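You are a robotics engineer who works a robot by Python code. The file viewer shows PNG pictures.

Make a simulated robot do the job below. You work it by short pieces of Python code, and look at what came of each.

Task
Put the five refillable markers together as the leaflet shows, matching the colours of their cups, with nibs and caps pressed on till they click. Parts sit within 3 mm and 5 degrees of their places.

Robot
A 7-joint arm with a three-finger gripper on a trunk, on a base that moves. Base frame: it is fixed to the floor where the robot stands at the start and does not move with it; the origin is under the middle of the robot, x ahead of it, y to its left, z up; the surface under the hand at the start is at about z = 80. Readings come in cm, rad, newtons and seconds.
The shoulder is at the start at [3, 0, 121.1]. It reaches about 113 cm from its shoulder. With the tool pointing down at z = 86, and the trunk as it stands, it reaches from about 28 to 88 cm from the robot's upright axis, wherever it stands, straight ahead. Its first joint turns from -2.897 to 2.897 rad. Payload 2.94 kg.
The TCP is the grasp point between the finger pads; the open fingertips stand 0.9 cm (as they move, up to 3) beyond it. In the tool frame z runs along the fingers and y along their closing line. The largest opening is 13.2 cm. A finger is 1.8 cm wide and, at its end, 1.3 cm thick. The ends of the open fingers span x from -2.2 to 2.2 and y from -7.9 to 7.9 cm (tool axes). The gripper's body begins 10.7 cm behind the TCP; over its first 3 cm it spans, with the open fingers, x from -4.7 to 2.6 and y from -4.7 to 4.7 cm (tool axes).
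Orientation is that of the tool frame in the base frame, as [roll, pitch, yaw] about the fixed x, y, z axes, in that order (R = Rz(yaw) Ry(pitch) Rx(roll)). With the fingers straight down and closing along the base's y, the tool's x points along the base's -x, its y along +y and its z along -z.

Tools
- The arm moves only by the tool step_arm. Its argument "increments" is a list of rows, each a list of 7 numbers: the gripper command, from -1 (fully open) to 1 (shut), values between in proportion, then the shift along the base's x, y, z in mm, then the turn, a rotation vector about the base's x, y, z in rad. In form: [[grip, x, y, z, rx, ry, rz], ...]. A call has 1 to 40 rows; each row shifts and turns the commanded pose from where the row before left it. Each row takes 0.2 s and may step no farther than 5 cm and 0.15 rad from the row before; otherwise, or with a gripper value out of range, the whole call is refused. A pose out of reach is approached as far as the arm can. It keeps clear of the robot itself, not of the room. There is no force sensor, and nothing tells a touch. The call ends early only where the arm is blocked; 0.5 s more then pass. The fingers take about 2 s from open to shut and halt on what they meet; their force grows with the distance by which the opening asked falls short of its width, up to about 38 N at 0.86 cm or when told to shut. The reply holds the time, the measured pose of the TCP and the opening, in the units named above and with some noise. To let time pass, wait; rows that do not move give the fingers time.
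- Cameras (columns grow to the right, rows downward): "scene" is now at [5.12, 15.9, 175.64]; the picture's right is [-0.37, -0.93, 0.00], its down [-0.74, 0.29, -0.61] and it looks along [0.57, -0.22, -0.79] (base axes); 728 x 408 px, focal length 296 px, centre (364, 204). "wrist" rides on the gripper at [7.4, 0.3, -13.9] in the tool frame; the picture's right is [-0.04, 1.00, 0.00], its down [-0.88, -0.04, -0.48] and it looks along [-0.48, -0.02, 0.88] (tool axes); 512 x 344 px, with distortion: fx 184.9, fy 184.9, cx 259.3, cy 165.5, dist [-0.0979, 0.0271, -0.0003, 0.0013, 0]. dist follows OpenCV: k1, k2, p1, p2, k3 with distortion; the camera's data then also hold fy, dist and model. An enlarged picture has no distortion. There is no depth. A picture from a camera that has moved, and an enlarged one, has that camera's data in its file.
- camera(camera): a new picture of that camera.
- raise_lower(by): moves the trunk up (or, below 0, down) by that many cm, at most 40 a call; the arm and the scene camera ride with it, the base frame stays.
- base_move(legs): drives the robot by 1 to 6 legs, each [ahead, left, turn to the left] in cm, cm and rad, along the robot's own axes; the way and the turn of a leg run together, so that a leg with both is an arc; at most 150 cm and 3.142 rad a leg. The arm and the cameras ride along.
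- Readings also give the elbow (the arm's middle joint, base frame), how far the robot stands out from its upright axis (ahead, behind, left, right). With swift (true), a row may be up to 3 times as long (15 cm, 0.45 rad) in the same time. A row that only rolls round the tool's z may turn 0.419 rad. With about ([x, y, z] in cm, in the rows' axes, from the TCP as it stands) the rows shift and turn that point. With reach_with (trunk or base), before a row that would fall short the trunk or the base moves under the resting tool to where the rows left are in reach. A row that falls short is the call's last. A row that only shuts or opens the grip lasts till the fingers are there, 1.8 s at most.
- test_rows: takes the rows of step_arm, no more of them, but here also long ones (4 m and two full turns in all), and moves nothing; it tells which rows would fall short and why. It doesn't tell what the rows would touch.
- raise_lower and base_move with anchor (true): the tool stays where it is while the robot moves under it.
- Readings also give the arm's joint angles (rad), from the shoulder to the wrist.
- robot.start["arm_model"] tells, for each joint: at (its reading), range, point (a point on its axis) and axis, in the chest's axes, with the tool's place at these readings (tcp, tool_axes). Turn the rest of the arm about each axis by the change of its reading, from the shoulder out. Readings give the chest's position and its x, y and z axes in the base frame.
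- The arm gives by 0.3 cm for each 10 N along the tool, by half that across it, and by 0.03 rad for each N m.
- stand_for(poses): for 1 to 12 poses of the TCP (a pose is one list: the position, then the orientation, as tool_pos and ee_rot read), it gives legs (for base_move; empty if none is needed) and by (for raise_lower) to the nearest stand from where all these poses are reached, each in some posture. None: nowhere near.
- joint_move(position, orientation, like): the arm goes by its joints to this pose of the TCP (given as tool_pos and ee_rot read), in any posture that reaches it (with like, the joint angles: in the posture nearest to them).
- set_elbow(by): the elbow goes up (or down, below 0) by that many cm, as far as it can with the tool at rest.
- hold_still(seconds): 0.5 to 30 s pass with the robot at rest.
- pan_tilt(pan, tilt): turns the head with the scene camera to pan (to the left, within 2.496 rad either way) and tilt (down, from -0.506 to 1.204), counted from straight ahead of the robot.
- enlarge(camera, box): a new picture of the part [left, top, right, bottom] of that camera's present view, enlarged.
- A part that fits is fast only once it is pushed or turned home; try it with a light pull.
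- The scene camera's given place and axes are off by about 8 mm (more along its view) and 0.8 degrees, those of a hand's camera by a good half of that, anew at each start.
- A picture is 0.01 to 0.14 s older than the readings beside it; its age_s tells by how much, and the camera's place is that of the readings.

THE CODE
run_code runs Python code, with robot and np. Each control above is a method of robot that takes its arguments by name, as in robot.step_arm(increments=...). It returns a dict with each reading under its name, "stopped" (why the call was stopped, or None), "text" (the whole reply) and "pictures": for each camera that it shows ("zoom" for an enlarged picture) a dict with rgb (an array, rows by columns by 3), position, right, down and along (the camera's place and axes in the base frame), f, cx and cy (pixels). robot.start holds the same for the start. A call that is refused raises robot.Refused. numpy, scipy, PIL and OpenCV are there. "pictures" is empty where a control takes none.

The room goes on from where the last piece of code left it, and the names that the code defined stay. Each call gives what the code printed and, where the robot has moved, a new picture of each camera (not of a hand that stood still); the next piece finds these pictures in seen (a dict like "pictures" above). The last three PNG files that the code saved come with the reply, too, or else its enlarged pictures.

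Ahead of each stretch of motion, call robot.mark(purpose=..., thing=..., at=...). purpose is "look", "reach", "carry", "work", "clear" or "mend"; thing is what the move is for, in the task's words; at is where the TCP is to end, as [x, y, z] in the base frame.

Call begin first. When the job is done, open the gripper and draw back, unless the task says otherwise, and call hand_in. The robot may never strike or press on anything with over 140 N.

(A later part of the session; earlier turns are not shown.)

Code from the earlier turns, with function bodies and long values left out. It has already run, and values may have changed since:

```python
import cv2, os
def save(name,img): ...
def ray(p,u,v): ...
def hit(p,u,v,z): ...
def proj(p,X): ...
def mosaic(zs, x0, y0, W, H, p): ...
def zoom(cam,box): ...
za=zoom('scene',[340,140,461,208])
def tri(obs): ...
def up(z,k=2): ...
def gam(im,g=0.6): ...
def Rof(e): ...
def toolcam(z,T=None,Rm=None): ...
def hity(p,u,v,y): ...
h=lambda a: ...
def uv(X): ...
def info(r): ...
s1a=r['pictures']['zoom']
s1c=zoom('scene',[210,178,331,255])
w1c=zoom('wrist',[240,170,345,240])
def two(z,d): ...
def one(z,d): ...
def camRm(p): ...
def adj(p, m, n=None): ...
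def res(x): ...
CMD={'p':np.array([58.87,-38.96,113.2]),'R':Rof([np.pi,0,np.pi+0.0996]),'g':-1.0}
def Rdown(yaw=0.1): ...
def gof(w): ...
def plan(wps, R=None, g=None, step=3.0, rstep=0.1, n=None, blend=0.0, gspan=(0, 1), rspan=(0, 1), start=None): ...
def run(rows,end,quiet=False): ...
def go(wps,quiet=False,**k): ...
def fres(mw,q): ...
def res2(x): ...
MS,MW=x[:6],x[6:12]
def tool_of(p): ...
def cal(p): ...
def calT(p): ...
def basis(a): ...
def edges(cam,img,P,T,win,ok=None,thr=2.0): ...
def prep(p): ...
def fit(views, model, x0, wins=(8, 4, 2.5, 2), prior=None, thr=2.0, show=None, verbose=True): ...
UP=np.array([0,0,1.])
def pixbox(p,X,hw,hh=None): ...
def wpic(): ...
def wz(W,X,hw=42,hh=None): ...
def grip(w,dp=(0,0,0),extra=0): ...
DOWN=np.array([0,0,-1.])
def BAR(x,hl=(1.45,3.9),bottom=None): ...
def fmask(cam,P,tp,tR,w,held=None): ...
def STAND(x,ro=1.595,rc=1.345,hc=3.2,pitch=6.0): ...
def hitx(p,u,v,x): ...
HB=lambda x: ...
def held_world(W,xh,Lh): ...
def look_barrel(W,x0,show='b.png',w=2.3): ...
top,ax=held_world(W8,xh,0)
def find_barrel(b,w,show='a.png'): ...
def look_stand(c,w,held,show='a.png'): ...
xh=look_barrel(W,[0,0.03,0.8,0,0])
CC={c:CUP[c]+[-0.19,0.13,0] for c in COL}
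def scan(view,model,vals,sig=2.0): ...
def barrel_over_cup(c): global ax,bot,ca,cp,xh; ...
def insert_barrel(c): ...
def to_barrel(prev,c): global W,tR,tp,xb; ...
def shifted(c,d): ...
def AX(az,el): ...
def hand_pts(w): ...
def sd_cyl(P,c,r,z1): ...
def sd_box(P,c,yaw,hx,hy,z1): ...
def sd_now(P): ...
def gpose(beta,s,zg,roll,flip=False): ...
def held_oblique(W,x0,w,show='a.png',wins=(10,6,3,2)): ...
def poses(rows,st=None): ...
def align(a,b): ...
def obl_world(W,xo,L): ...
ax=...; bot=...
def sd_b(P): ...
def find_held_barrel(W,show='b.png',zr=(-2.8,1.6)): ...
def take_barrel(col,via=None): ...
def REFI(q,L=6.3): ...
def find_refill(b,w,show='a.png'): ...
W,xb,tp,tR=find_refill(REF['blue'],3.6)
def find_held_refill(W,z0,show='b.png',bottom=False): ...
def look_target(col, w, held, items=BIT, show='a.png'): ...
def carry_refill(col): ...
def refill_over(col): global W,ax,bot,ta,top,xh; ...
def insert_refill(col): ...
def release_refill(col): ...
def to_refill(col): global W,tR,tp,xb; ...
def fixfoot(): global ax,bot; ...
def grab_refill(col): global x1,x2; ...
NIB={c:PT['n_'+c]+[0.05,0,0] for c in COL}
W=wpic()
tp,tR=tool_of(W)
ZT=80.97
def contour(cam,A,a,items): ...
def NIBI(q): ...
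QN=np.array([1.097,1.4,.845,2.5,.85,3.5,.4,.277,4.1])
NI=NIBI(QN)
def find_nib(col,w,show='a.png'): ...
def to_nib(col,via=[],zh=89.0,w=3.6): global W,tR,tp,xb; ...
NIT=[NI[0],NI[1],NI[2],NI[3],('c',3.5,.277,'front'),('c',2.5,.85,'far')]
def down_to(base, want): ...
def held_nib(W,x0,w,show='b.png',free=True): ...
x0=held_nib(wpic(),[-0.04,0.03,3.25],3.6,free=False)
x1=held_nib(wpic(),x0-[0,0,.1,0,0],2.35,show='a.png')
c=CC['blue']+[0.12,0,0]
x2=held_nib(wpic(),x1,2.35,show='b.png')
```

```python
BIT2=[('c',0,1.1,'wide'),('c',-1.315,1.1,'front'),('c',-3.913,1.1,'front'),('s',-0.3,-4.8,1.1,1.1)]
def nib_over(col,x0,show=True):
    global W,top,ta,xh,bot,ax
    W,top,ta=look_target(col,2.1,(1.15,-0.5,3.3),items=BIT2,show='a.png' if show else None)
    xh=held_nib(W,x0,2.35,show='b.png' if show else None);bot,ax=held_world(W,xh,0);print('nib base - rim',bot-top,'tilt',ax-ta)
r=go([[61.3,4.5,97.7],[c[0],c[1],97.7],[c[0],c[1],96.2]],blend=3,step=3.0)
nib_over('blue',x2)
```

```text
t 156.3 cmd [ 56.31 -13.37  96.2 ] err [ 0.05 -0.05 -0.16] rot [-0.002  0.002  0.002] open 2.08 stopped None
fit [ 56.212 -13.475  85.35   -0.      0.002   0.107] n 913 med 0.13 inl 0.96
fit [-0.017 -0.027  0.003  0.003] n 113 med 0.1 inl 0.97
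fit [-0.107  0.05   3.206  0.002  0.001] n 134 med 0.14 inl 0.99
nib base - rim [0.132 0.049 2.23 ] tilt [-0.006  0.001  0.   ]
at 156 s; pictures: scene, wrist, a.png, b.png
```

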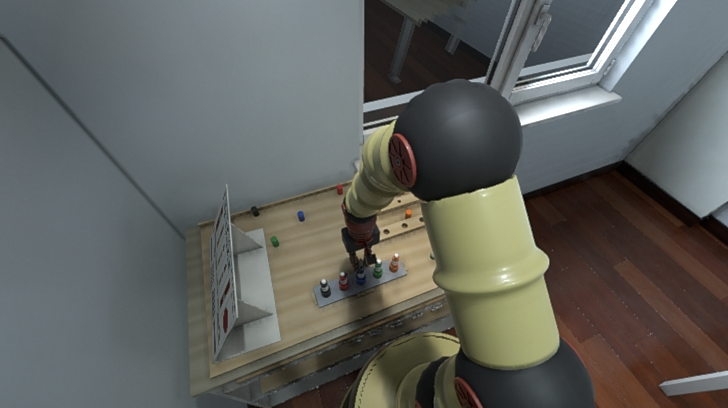

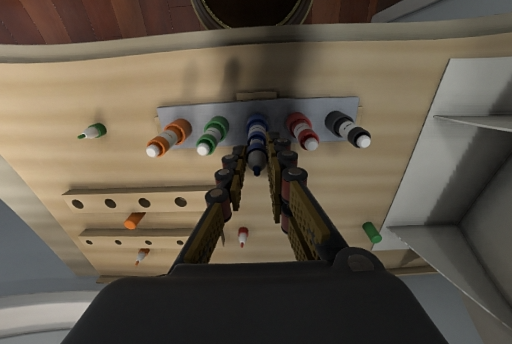

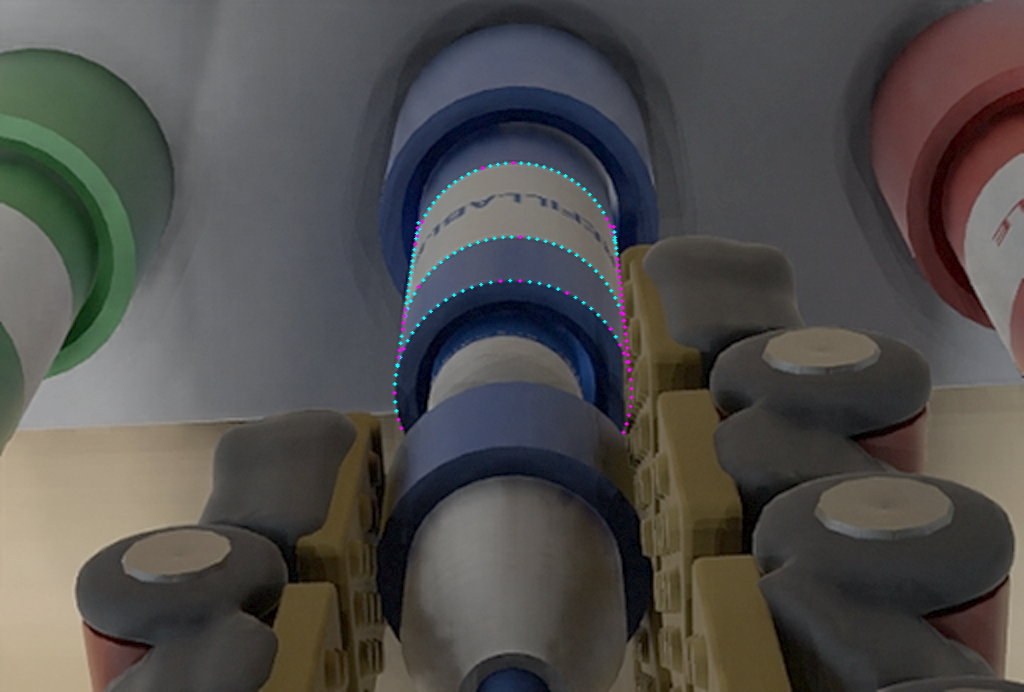

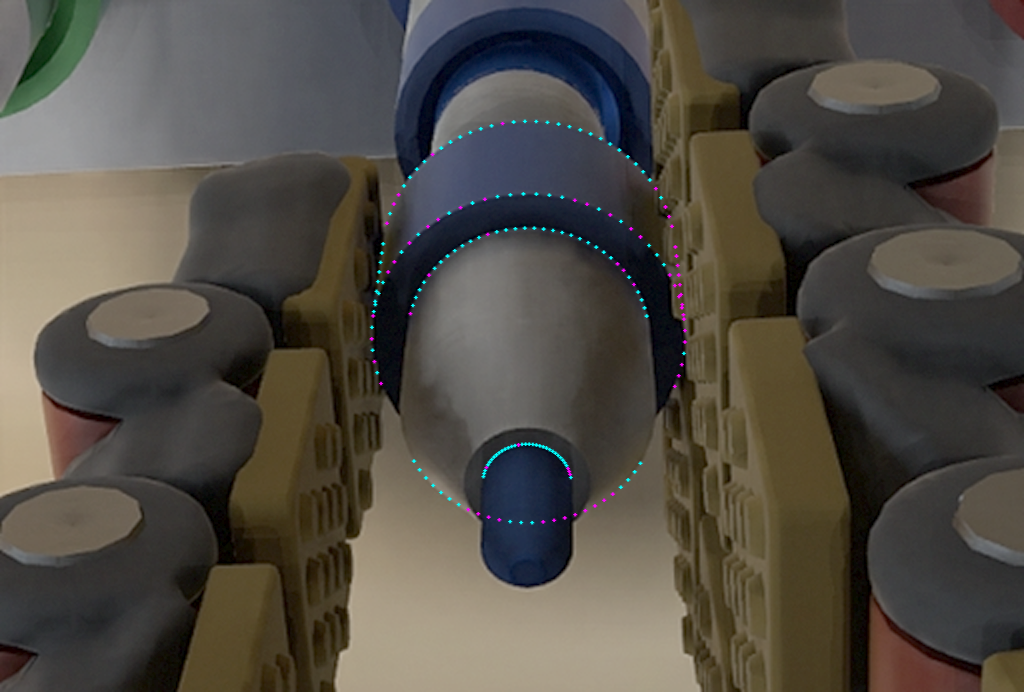

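```python
def slide_on(gap0,gap1):
    d=top-bot;p=CMD['p'].copy();h1=max(0,-d[2]-gap0)
    rows,e=plan([p+[d[0],d[1],-h1]],n=2);rows2,e=plan([p+d+[0,0,gap1]],n=3,start=e)
    return run(rows+rows2,e)
r=slide_on(1.55,0.45)
nib_over('blue',xh)
```

```text
t 157.6 cmd [ 56.178 -13.419  94.42 ] err [ 0.042 -0.251 -0.19 ] rot [-0.002  0.004  0.002] open 2.08 stopped None
fit [ 56.36  -13.575  85.418  -0.      0.002   0.107] n 795 med 0.12 inl 0.98
fit [-0.015 -0.037  0.002  0.001] n 64 med 0.13 inl 0.98
fit [-0.112  0.049  3.225 -0.     0.002] n 139 med 0.13 inl 0.96
nib base - rim [-0.06  -0.047  0.333] tilt [-0.001  0.003 -0.   ]
at 158 s; pictures: scene, wrist, a.png, b.png
```

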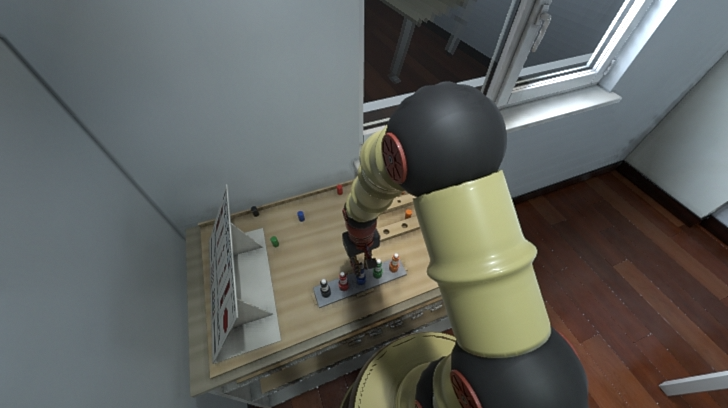

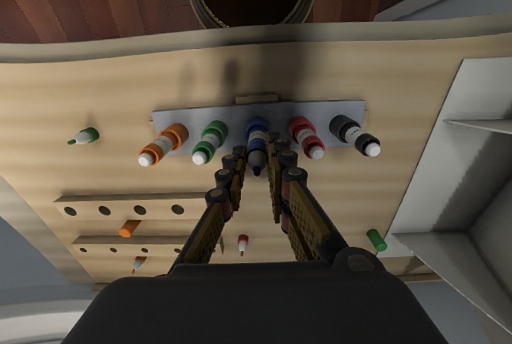

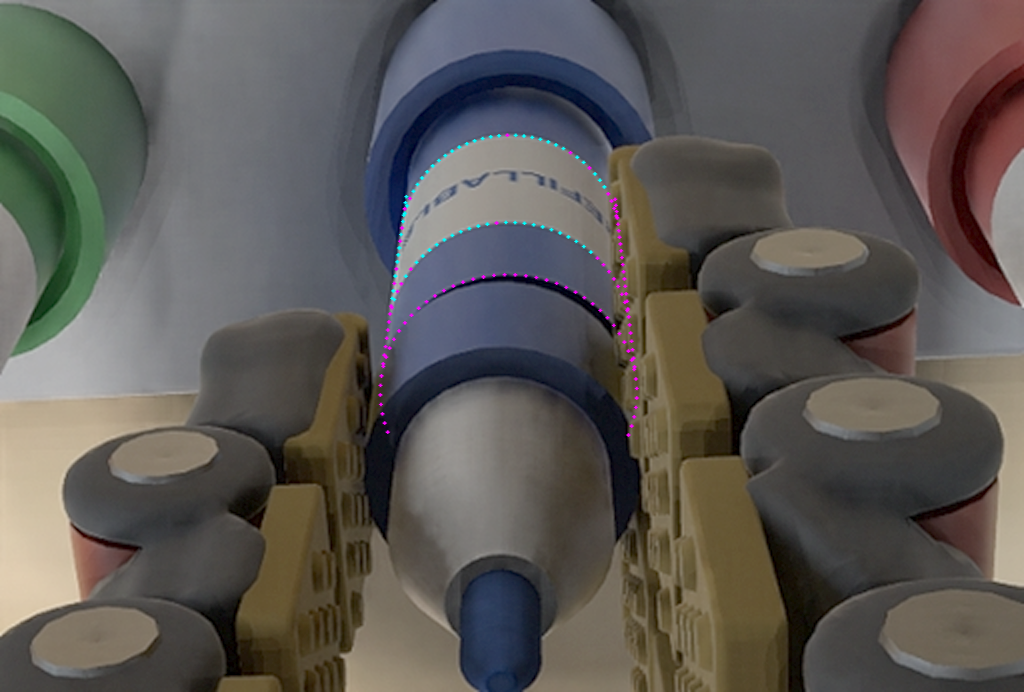

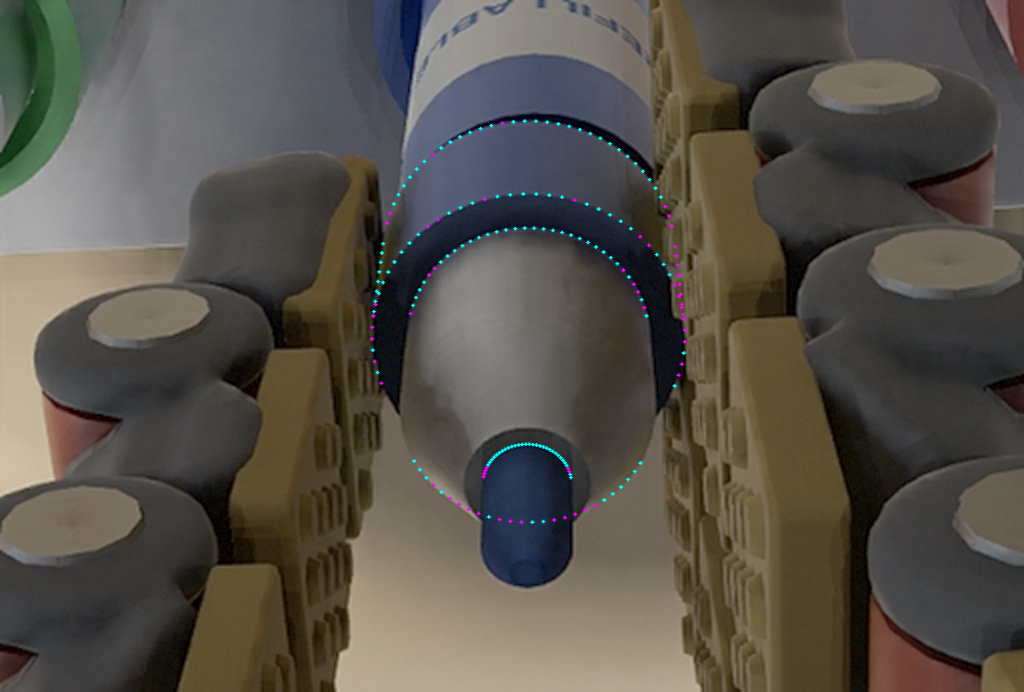

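```python
robot.mark(purpose='work',thing='blue nib',at=list(CMD['p']+[0,0,-0.4]))
gap=(bot-top)[2];zc=CMD['p'][2]-gap
r=go([np.r_[(CMD['p']+top-bot)[:2],zc-0.3]],n=3)
nib_over('blue',xh);os.replace('b.png','c.png')
r=go([np.r_[CMD['p'][:2],zc-0.75]],n=3)
nib_over('blue',xh)
```

```text
t 158.6 cmd [ 56.237 -13.371  93.787] err [ 0.123 -0.129  0.073] rot [-0.002  0.002  0.002] open 2.08 stopped None
fit [ 56.303 -13.378  85.294  -0.      0.002   0.106] n 799 med 0.12 inl 0.98
fit [-0.016 -0.021  0.002  0.002] n 67 med 0.08 inl 1.0
fit [-0.101  0.05   3.229 -0.005  0.002] n 133 med 0.23 inl 0.98
nib base - rim [ 0.002  0.013 -0.031] tilt [ 0.002  0.002 -0.   ]
t 159.6 cmd [ 56.237 -13.371  93.337] err [ 0.083 -0.159  0.543] rot [-0.002  0.004  0.002] open 2.08 stopped None
fit [ 56.171 -13.525  85.327  -0.002   0.006   0.107] n 791 med 0.13 inl 0.99
fit [0.071 0.003 0.009 0.006] n 75 med 0.1 inl 0.97
fit [-0.1    0.048  3.237 -0.012  0.002] n 132 med 0.25 inl 0.98
nib base - rim [ 0.01   0.007 -0.06 ] tilt [ 0.002 -0.001 -0.   ]
at 160 s; pictures: scene, wrist, c.png, a.png, b.png
```

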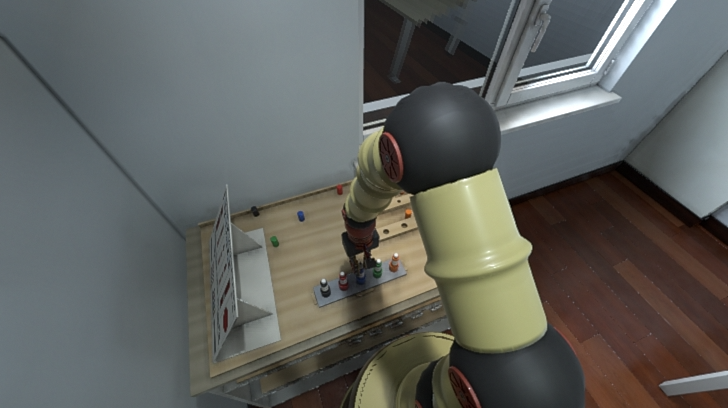

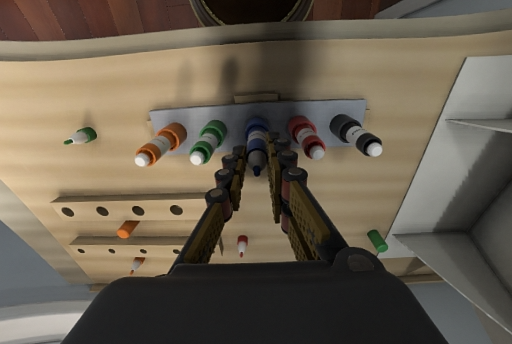

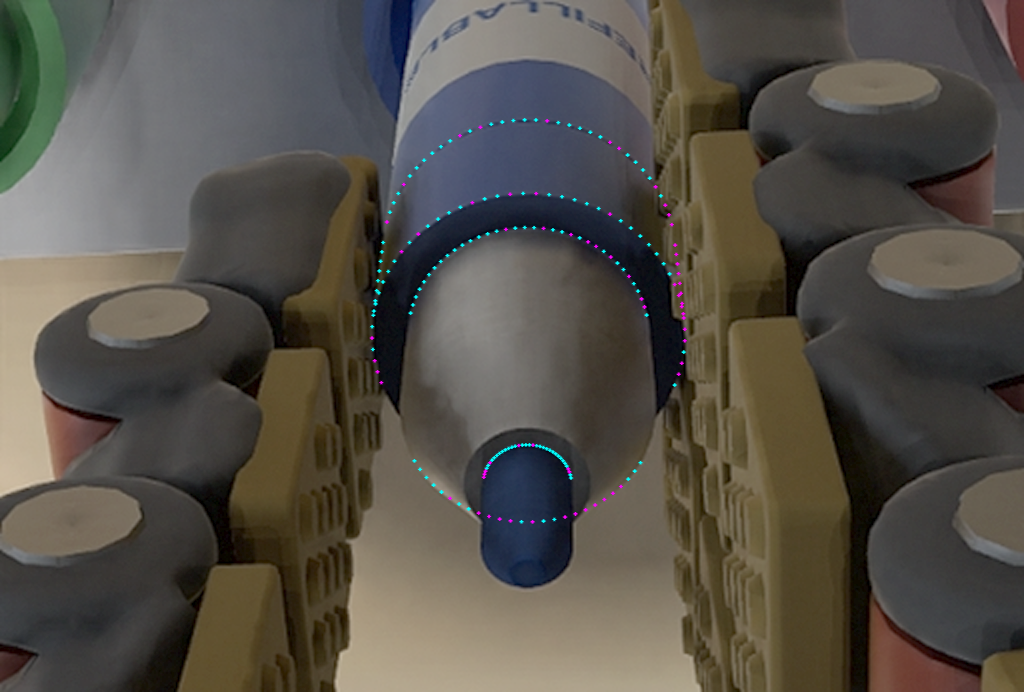

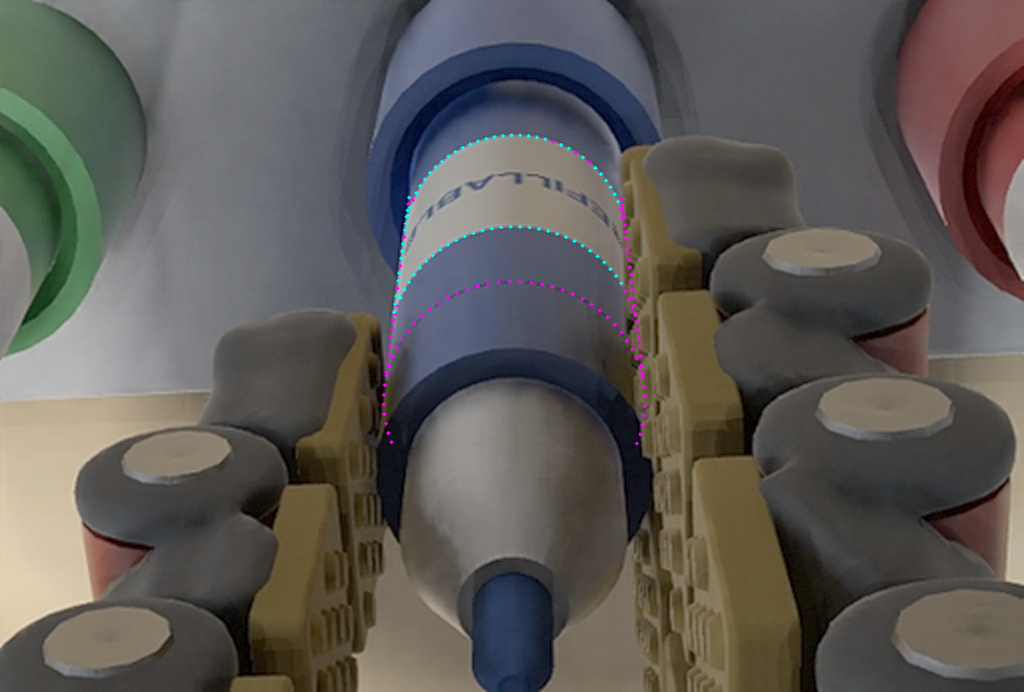

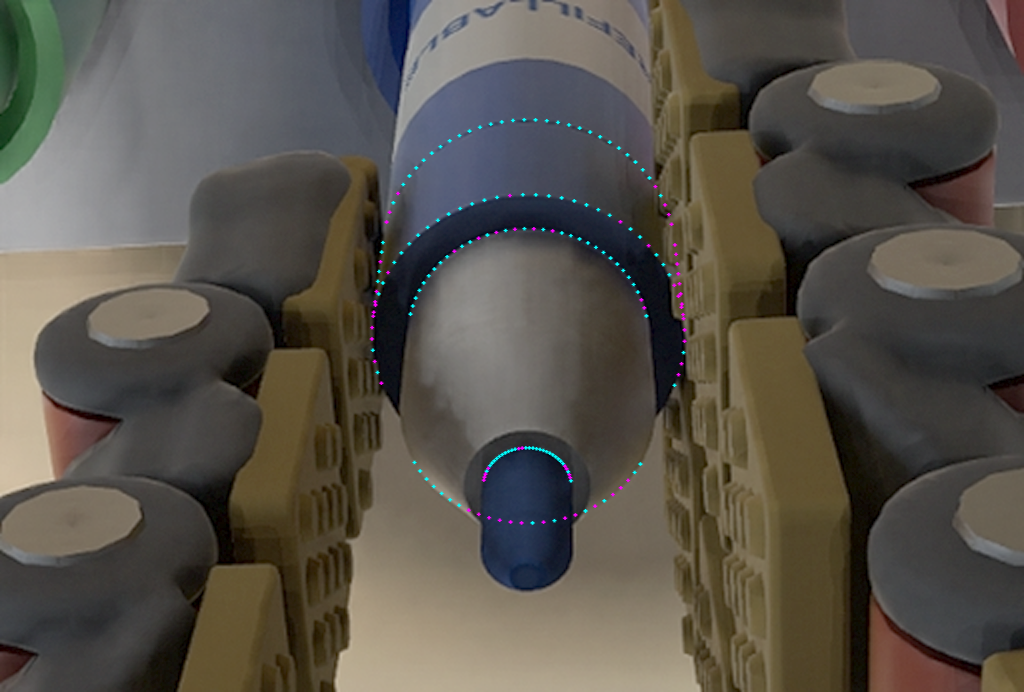

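```python
def pull_check(col,zrim0,show='a.png'):
    # where is the barrel's label along the held part's axis, in the tool frame?
    W,xs,cp,ca=look_stand(col,2.1,(1.15,-0.5,8),show=None);tp,tR=tool_of(W)
    z=wz(W,tp+tR@[0,0,zrim0+1],40,30);v=(calT(z),(np.zeros(3),np.eye(3),2.35))
    IT=[('c',-1.315,1.1,'front'),('c',-3.913,1.1,'front'),('s',-0.3,-4.8,1.1,1.1)]
    z1=scan(v,lambda t:[([xh[0],xh[1],t],DOWN,IT[:2])],np.arange(zrim0-0.5,zrim0+1.4,0.03))
    x=fit([v],lambda x:[([xh[0],x[0],x[1]],[x[2],x[3],-1],IT)],[xh[1],z1,xh[3],0],wins=(5,3,2),show=show,thr=0.8,prior=lambda x:[(x[2]-xh[3])/0.002])
    lift=(tp+tR@[xh[0],xh[1],zrim0]-cp)[2]-5.31
    print('hand raised by %.2f; barrel left behind by %.2f'%(lift,x[1]-zrim0));return lift,x[1]-zrim0
r=go([np.r_[CMD['p'][:2],zc+0.7]],n=4)
pull_check('blue',xh[2])
```

```text
t 160.7 cmd [ 56.237 -13.371  94.787] err [ 0.013 -0.189 -0.117] rot [-0.002  0.002  0.002] open 2.08 stopped None
fit [ 56.34  -13.51   85.468  -0.      0.002   0.108] n 791 med 0.13 inl 0.99
fit [ 0.041  3.19  -0.01   0.002] n 90 med 0.15 inl 0.93
hand raised by 0.77; barrel left behind by -0.05
at 161 s; pictures: scene, wrist, a.png
```

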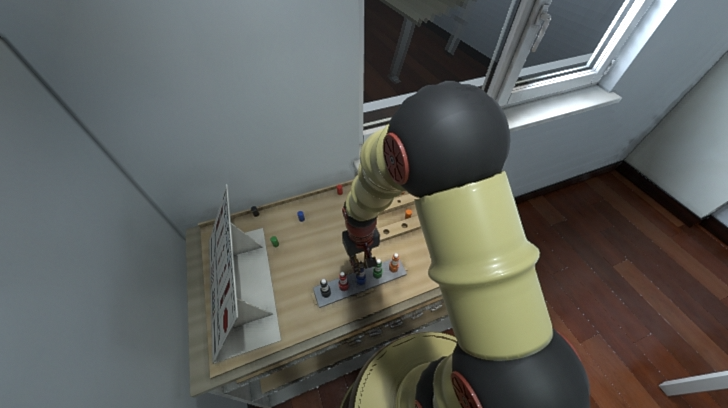

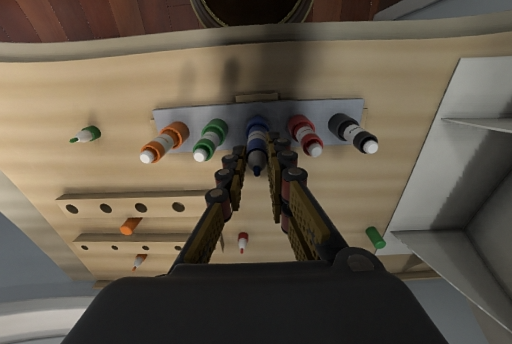

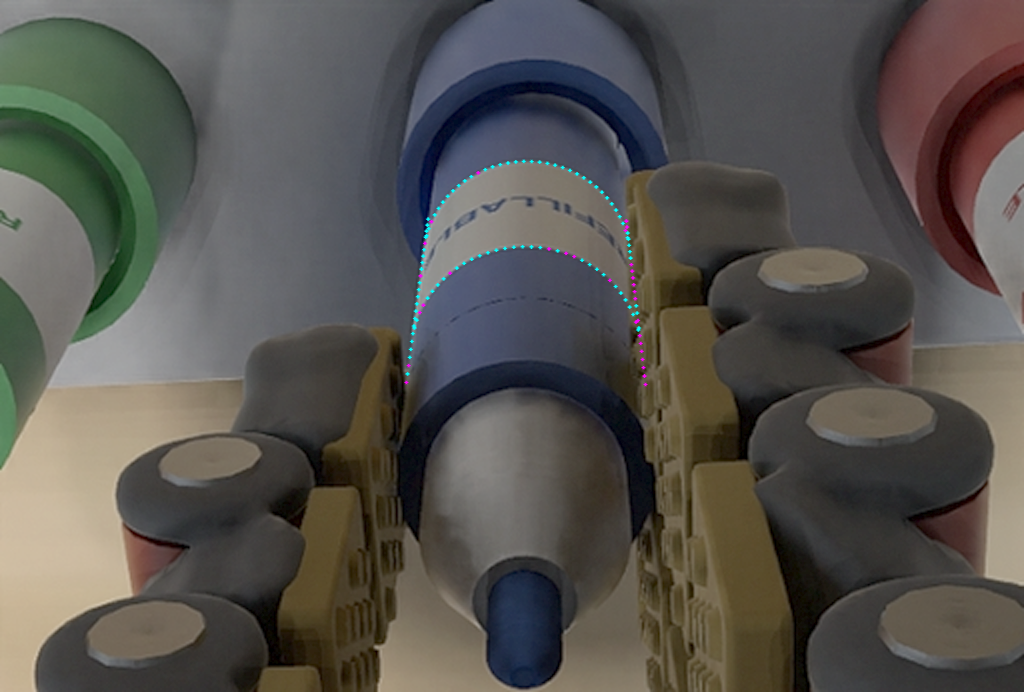

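```python
def set_down_release(thing,lift,w=3.6):
    go([CMD['p']-[0,0,lift]],n=2)
    robot.mark(purpose='clear',thing=thing,at=list(CMD['p']+[0,0,6]))
    run([[gof(w),0,0,0,0,0,0]],{'g':gof(w)})
def to_nib(col,via=[],zh=89.0,w=3.6,ztop=100.5,zmid=96.0):
    global W,xb,tp,tR
    b=NIB[col]+[-.08,.13,0];p=CMD['p'].copy()
    robot.mark(purpose='reach',thing=col+' nib',at=[b[0],b[1],84.2])
    go([[p[0],p[1],ztop]]+via+[[b[0],b[1],zmid],[b[0],b[1],zh]],blend=2.2,step=3.5,g=gof(w),gspan=(0,.4))
    W,xb,tp,tR=find_nib(col,w)
set_down_release('blue nib',0.75)
to_nib('red',zmid=94)
```

```text
t 161.5 cmd [ 56.237 -13.371  94.037] err [ 0.103 -0.059 -0.207] rot [-0.002  0.002  0.002] open 2.08 stopped None
t 162.2 cmd [ 56.237 -13.371  94.037] err [ 0.133 -0.049 -0.227] rot [-0.004  0.004  0.002] open 3.6 stopped None
t 165.3 cmd [ 80.606 -15.248  89.   ] err [ 0.144 -0.192 -0.19 ] rot [-0.004  0.007  0.002] open 3.6 stopped None
fit [ 80.757 -15.448  80.996] n 131 med 0.18 inl 0.99
in tool [-0.137  0.113  7.927]
at 165 s; pictures: scene, wrist, a.png
```

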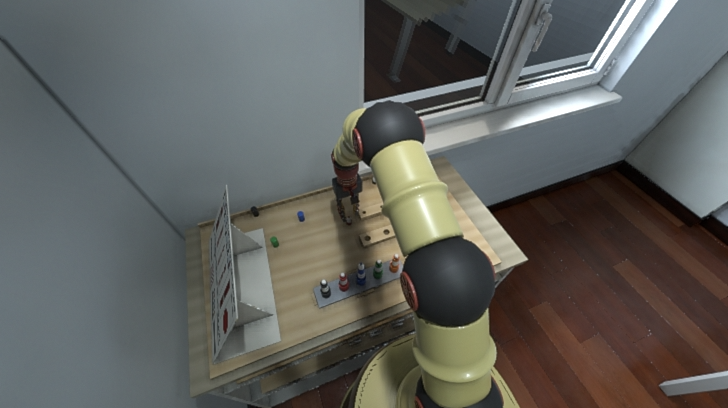

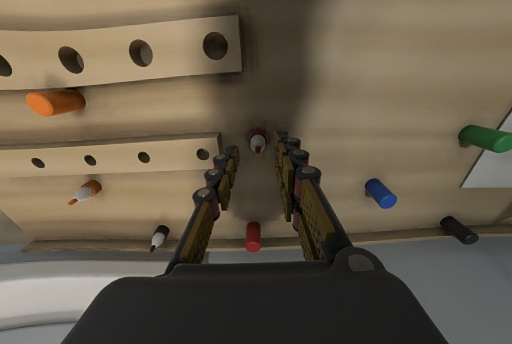

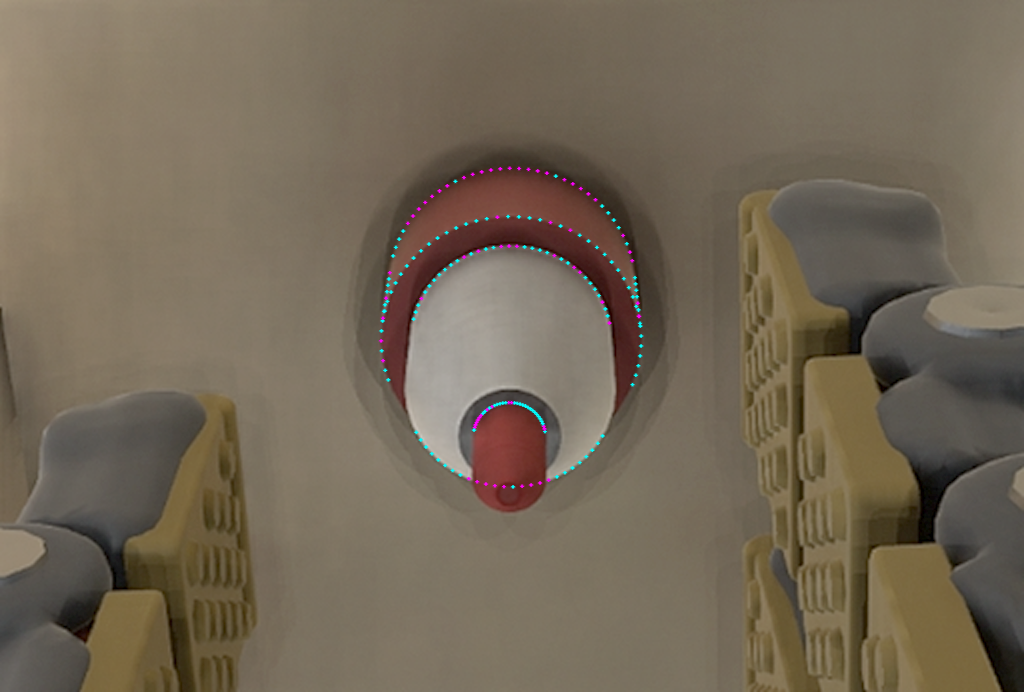

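```python
def grab_nib(col,w=3.6):
    global x0,x1,x2
    down_to(xb,[-0.06,0.03,3.25])
    x0=held_nib(wpic(),[-0.06,0.03,3.25],w,free=False,show=None)
    e=np.array([-0.07,0.03,3.22])-x0[:3];assert np.linalg.norm(e)<0.45
    dp=-CMD['R']@e;dp[abs(dp)<0.06]=0
    r=grip(1.35,dp=dp)
    x1=held_nib(wpic(),np.r_[-0.07,0.04,3.22,0,0],2.35,show=None)
    assert 1.95<r['opening']<2.25 and 3.0<x1[2]<3.5
    c=CC[col]+[0.02,0,0]
    robot.mark(purpose='carry',thing=col+' nib',at=[c[0],c[1],94.0])
    go([CMD['p']+[0,0,0.5]],n=2)
    x2=held_nib(wpic(),x1,2.35,show='c.png')
    assert np.linalg.norm(x2[:3]-x1[:3])<0.1
def carry_nib(col,via=[],z1=92.0,z2=97.7):
    c=CC[col]+[0.02,0,0];p=CMD['p'].copy()
    go([[p[0],p[1],z1]]+via+[[c[0]+4,c[1]+.43,z2],[c[0],c[1],z2],[c[0],c[1],96.1]],blend=2.5,step=3.3)
    nib_over(col,x2)
grab_nib('red');carry_nib('red')
```

```text
t 166.3 cmd [ 80.649 -15.178  84.322] err [ 0.071 -0.072 -0.042] rot [-0.003  0.005  0.002] open 3.6 stopped None
fit [-0.074  0.003  3.243  0.005 -0.001] n 138 med 0.15 inl 0.99
t 167.9 cmd [ 80.649 -15.178  84.322] err [ 0.121 -0.112 -0.012] rot [ 0.003  0.001 -0.   ] open 2.05 stopped None
fit [-0.107  0.049  3.251  0.004 -0.004] n 122 med 0.15 inl 0.98
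t 168.6 cmd [ 80.649 -15.178  84.822] err [ 0.041 -0.152 -0.222] rot [ 0.003  0.001 -0.   ] open 2.05 stopped None
fit [-0.103  0.05   3.259  0.001 -0.004] n 141 med 0.09 inl 0.99
t 171.9 cmd [55.569 -7.404 96.1  ] err [ 0.181 -0.206 -0.1  ] rot [ 0.003  0.001 -0.   ] open 2.05 stopped None
fit [ 56.321 -13.563  85.353  -0.      0.002   0.106] n 904 med 0.13 inl 0.97
fit [ 0.005 -0.073  0.003  0.002] n 115 med 0.1 inl 0.97
fit [-0.112  0.051  3.292 -0.001 -0.005] n 131 med 0.1 inl 0.97
nib base - rim [-0.     0.008  2.011] tilt [-0.002 -0.011 -0.   ]
at 172 s; pictures: scene, wrist, c.png, a.png, b.png
```

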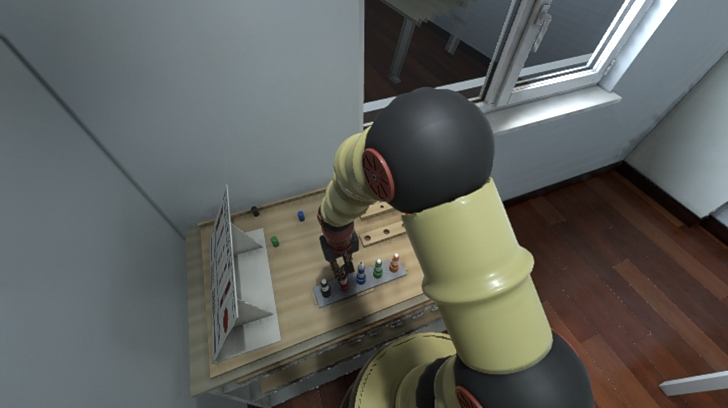

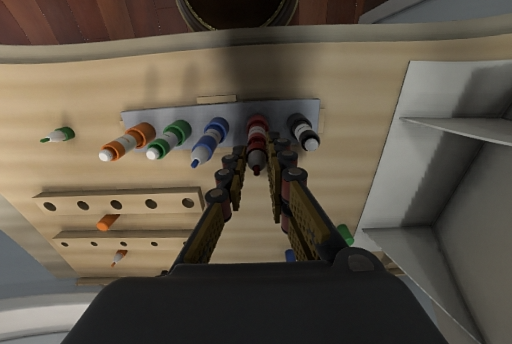

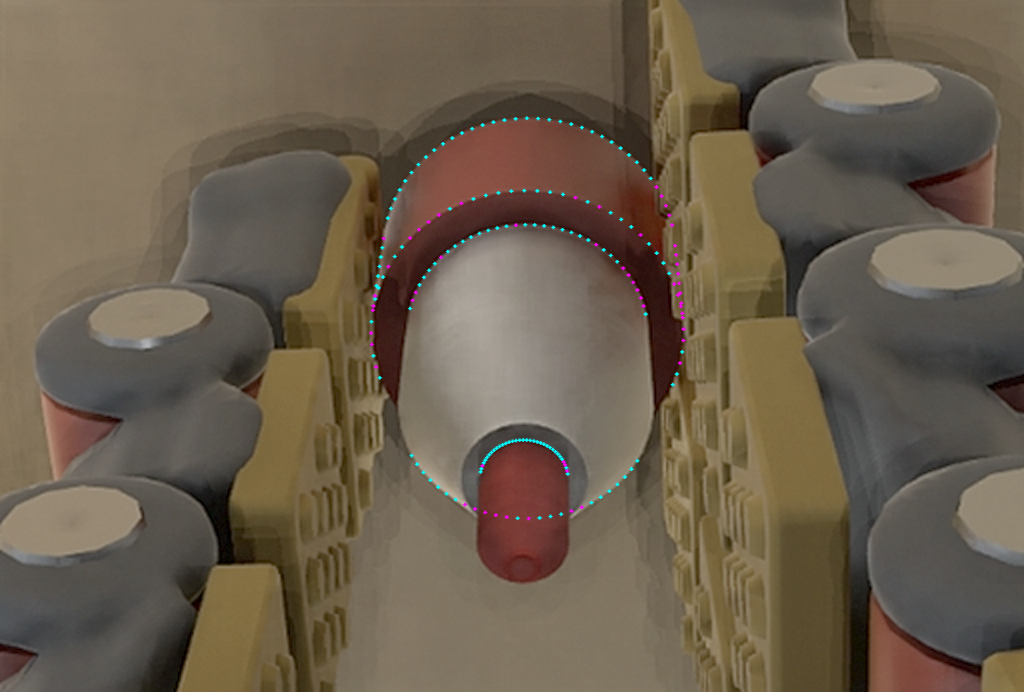

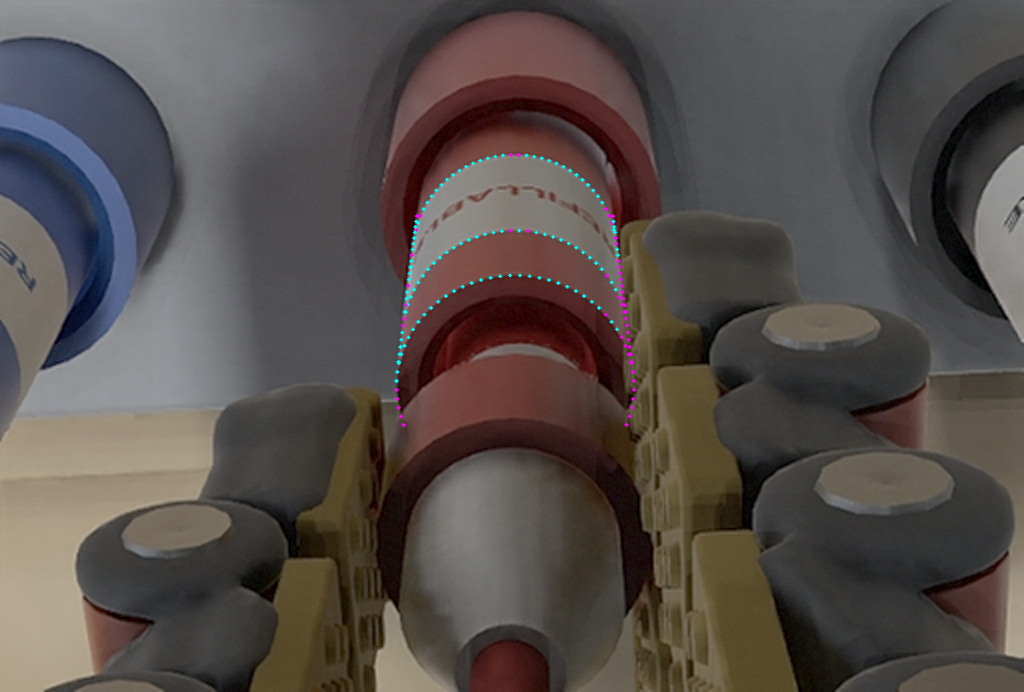

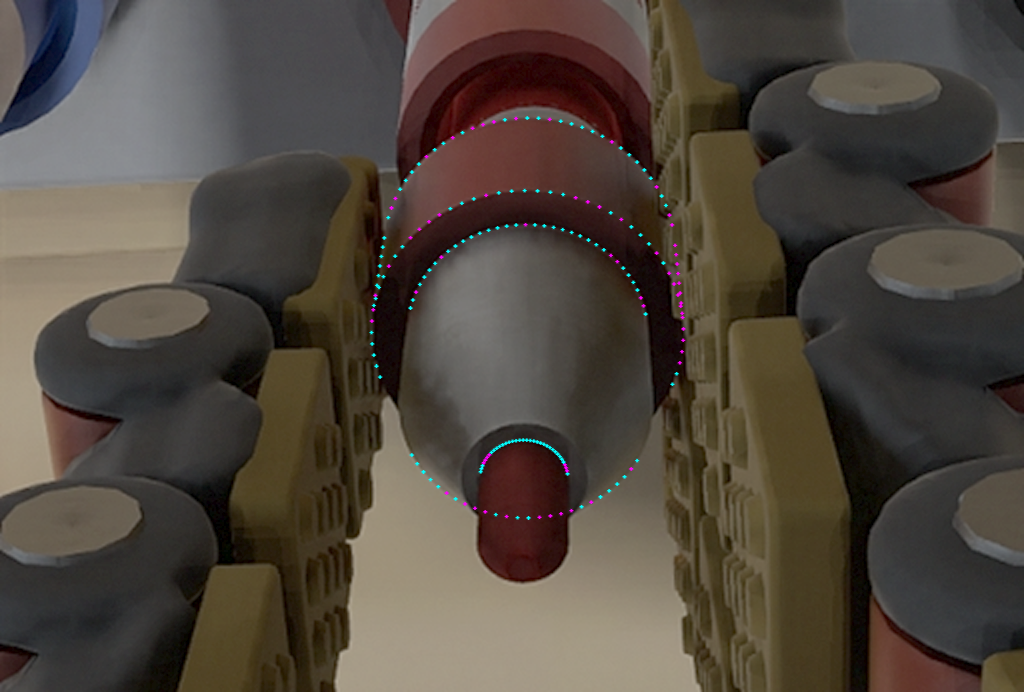

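```python
def press_nib(col,depth=0.75):
    global lift
    assert np.hypot(*(bot-top)[:2])<0.45 and 1.5<(bot-top)[2]<2.8
    slide_on(1.55,0.45);nib_over(col,xh,show=False)
    assert np.hypot(*(bot-top)[:2])<0.2 and 0.1<(bot-top)[2]<0.75
    robot.mark(purpose='work',thing=col+' nib',at=list(CMD['p']+[0,0,-0.4]))
    zc=CMD['p'][2]-(bot-top)[2];xy=(CMD['p']+top-bot)[:2];xk=xh.copy()
    rows,e=plan([np.r_[xy,zc+0.05]],n=2);rows2,e=plan([np.r_[xy,zc-depth]],n=4,start=e)
    run(rows+rows2,e);nib_over(col,xh)
    assert abs((bot-top)[2])<0.2
    go([np.r_[xy,zc+0.6]],n=4)
    lift,behind=pull_check(col,xh[2],show='c.png')
    return lift>0.35 and behind<0.2
okp=press_nib('red');print(okp)
```

```text
t 173.5 cmd [55.57  -7.412 94.539] err [ 0.08  -0.138 -0.059] rot [ 0.003  0.001 -0.   ] open 2.05 stopped None
fit [ 56.312 -13.425  85.427  -0.      0.002   0.109] n 871 med 0.11 inl 0.98
fit [ 0.011 -0.072  0.003  0.   ] n 80 med 0.1 inl 0.99
fit [-0.116  0.049  3.306 -0.003 -0.004] n 149 med 0.11 inl 0.98
nib base - rim [-0.007  0.052  0.395] tilt [ 0.    -0.008 -0.   ]
t 175.0 cmd [55.577 -7.464 93.395] err [ 0.183 -0.006  0.435] rot [-0.001  0.003  0.002] open 2.05 stopped None
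fit [ 56.384 -13.425  85.343  -0.      0.002   0.108] n 843 med 0.11 inl 0.98
fit [ 0.088 -0.033  0.011  0.004] n 68 med 0.14 inl 0.97
fit [-0.111  0.049  3.325 -0.014  0.001] n 137 med 0.26 inl 0.99
nib base - rim [ 0.017  0.012 -0.083] tilt [ 0.003 -0.002 -0.   ]
t 176.1 cmd [55.577 -7.464 94.745] err [ 0.023 -0.126 -0.185] rot [0.001 0.001 0.002] open 2.05 stopped None
fit [ 56.279 -13.347  85.319  -0.001   0.002   0.108] n 868 med 0.12 inl 0.99
fit [ 0.038  3.277 -0.013  0.004] n 87 med 0.15 inl 0.98
hand raised by 0.58; barrel left behind by -0.05
True
at 176 s; pictures: scene, wrist, a.png, b.png, c.png
```

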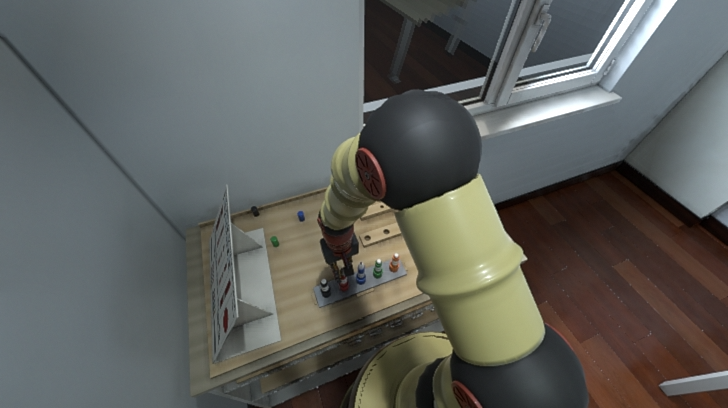

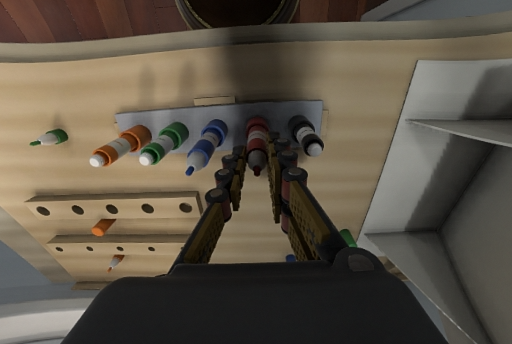

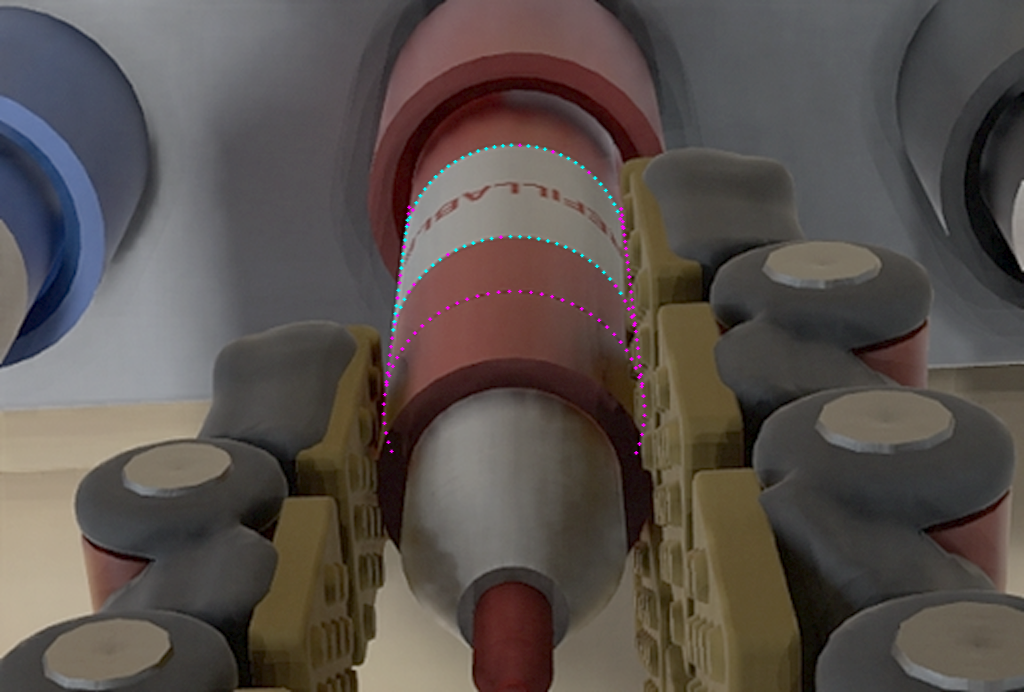

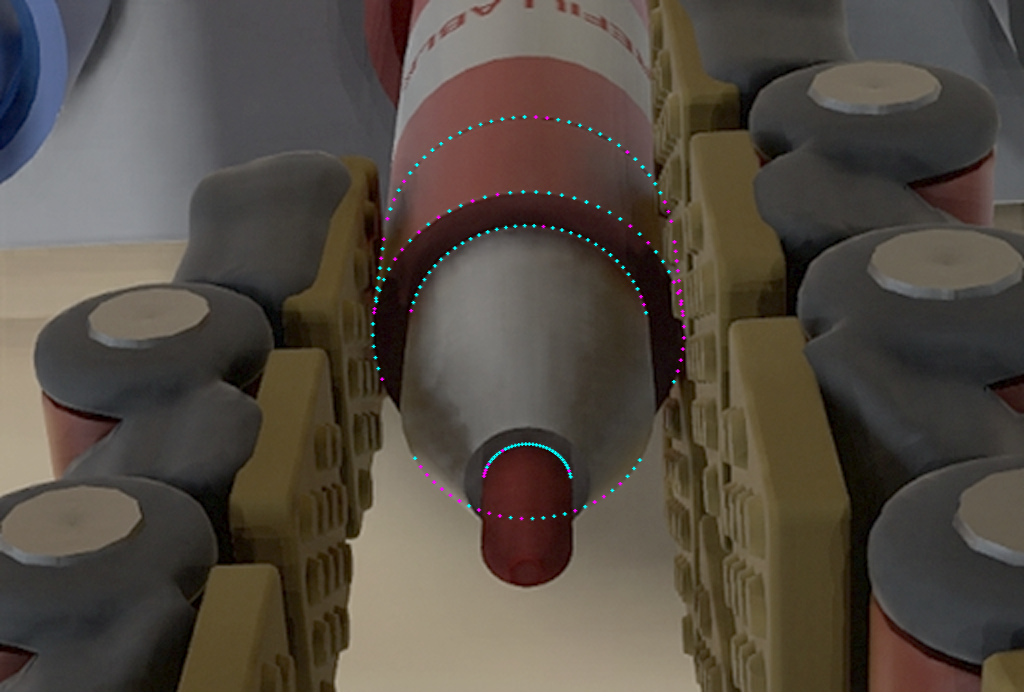

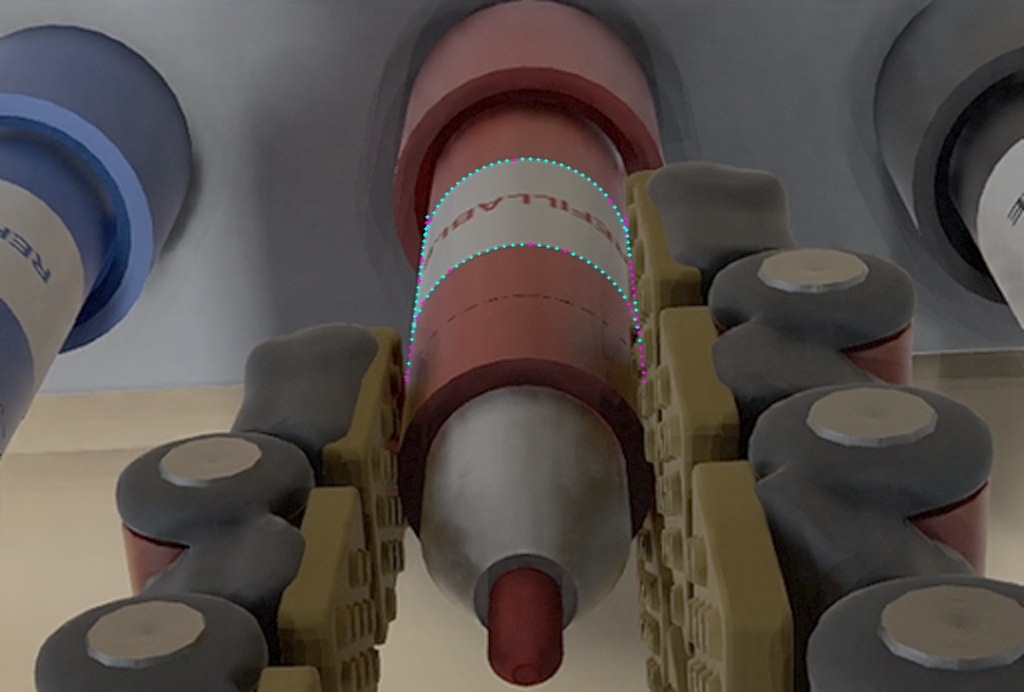

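```python
print('sill lower corner',tri([(adj(za,MS),165,40),(adj(s1a,MS),285/2,112/2),(cal(w1c),533/2,662/2)]))
print('lip foot',[hit(cal(w1c),u/2,v/2,ZT) for u,v in ((0,580),(500,560),(1000,540))],[uv(hit(adj(s1c,MS),u/2,v/2,ZT)) for u,v in ((450,385),(900,265),(1400,125))])
for zl in (82.5,83,83.5): print(zl,hit(cal(w1c),250,608/2,zl),hit(adj(s1a,MS),350,60/2,zl))
s=zoom('scene',[335,135,456,203]);save('a.png',gam(up(s),.7))
for c_,X in (('n_black',[97.9,-30.7]),('n_orange',[89.5,-40]),('c_red',[96.1,-15.2]),('c_black',[93.7,18.9]),('c_green',[78.1,12.7])):
    rows,e=plan([[CMD['p'][0],CMD['p'][1],100.5],X+[97],X+[84.2]],step=4);print(c_,robot.test_rows(increments=rows)['text'])
```

```text
sill lower corner (array([100.529, -24.23 ,  85.05 ]), [np.float64(0.16706409123152985), np.float64(0.20242306190758538), np.float64(0.05052230399874481)])
lip foot [array([101.865, -43.055,  80.97 ]), array([ 99.957, -24.748,  80.97 ]), array([98.07 , -6.646, 80.97 ])] [array([96.758, 14.189, 80.97 ]), array([96.528, -2.533, 80.97 ]), array([ 96.588, -22.485,  80.97 ])]
82.5 [100.733 -24.893  82.5  ] [101.466 -40.307  82.5  ]
83 [100.184 -25.05   83.   ] [101.012 -40.106  83.   ]
83.5 [ 99.635 -25.208  83.5  ] [100.557 -39.906  83.5  ]
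n_black every row is in reach
n_orange every row is in reach
c_red every row is in reach
c_black every row is in reach
c_green every row is in reach
at 176 s; pictures: scene, wrist, a.png
```

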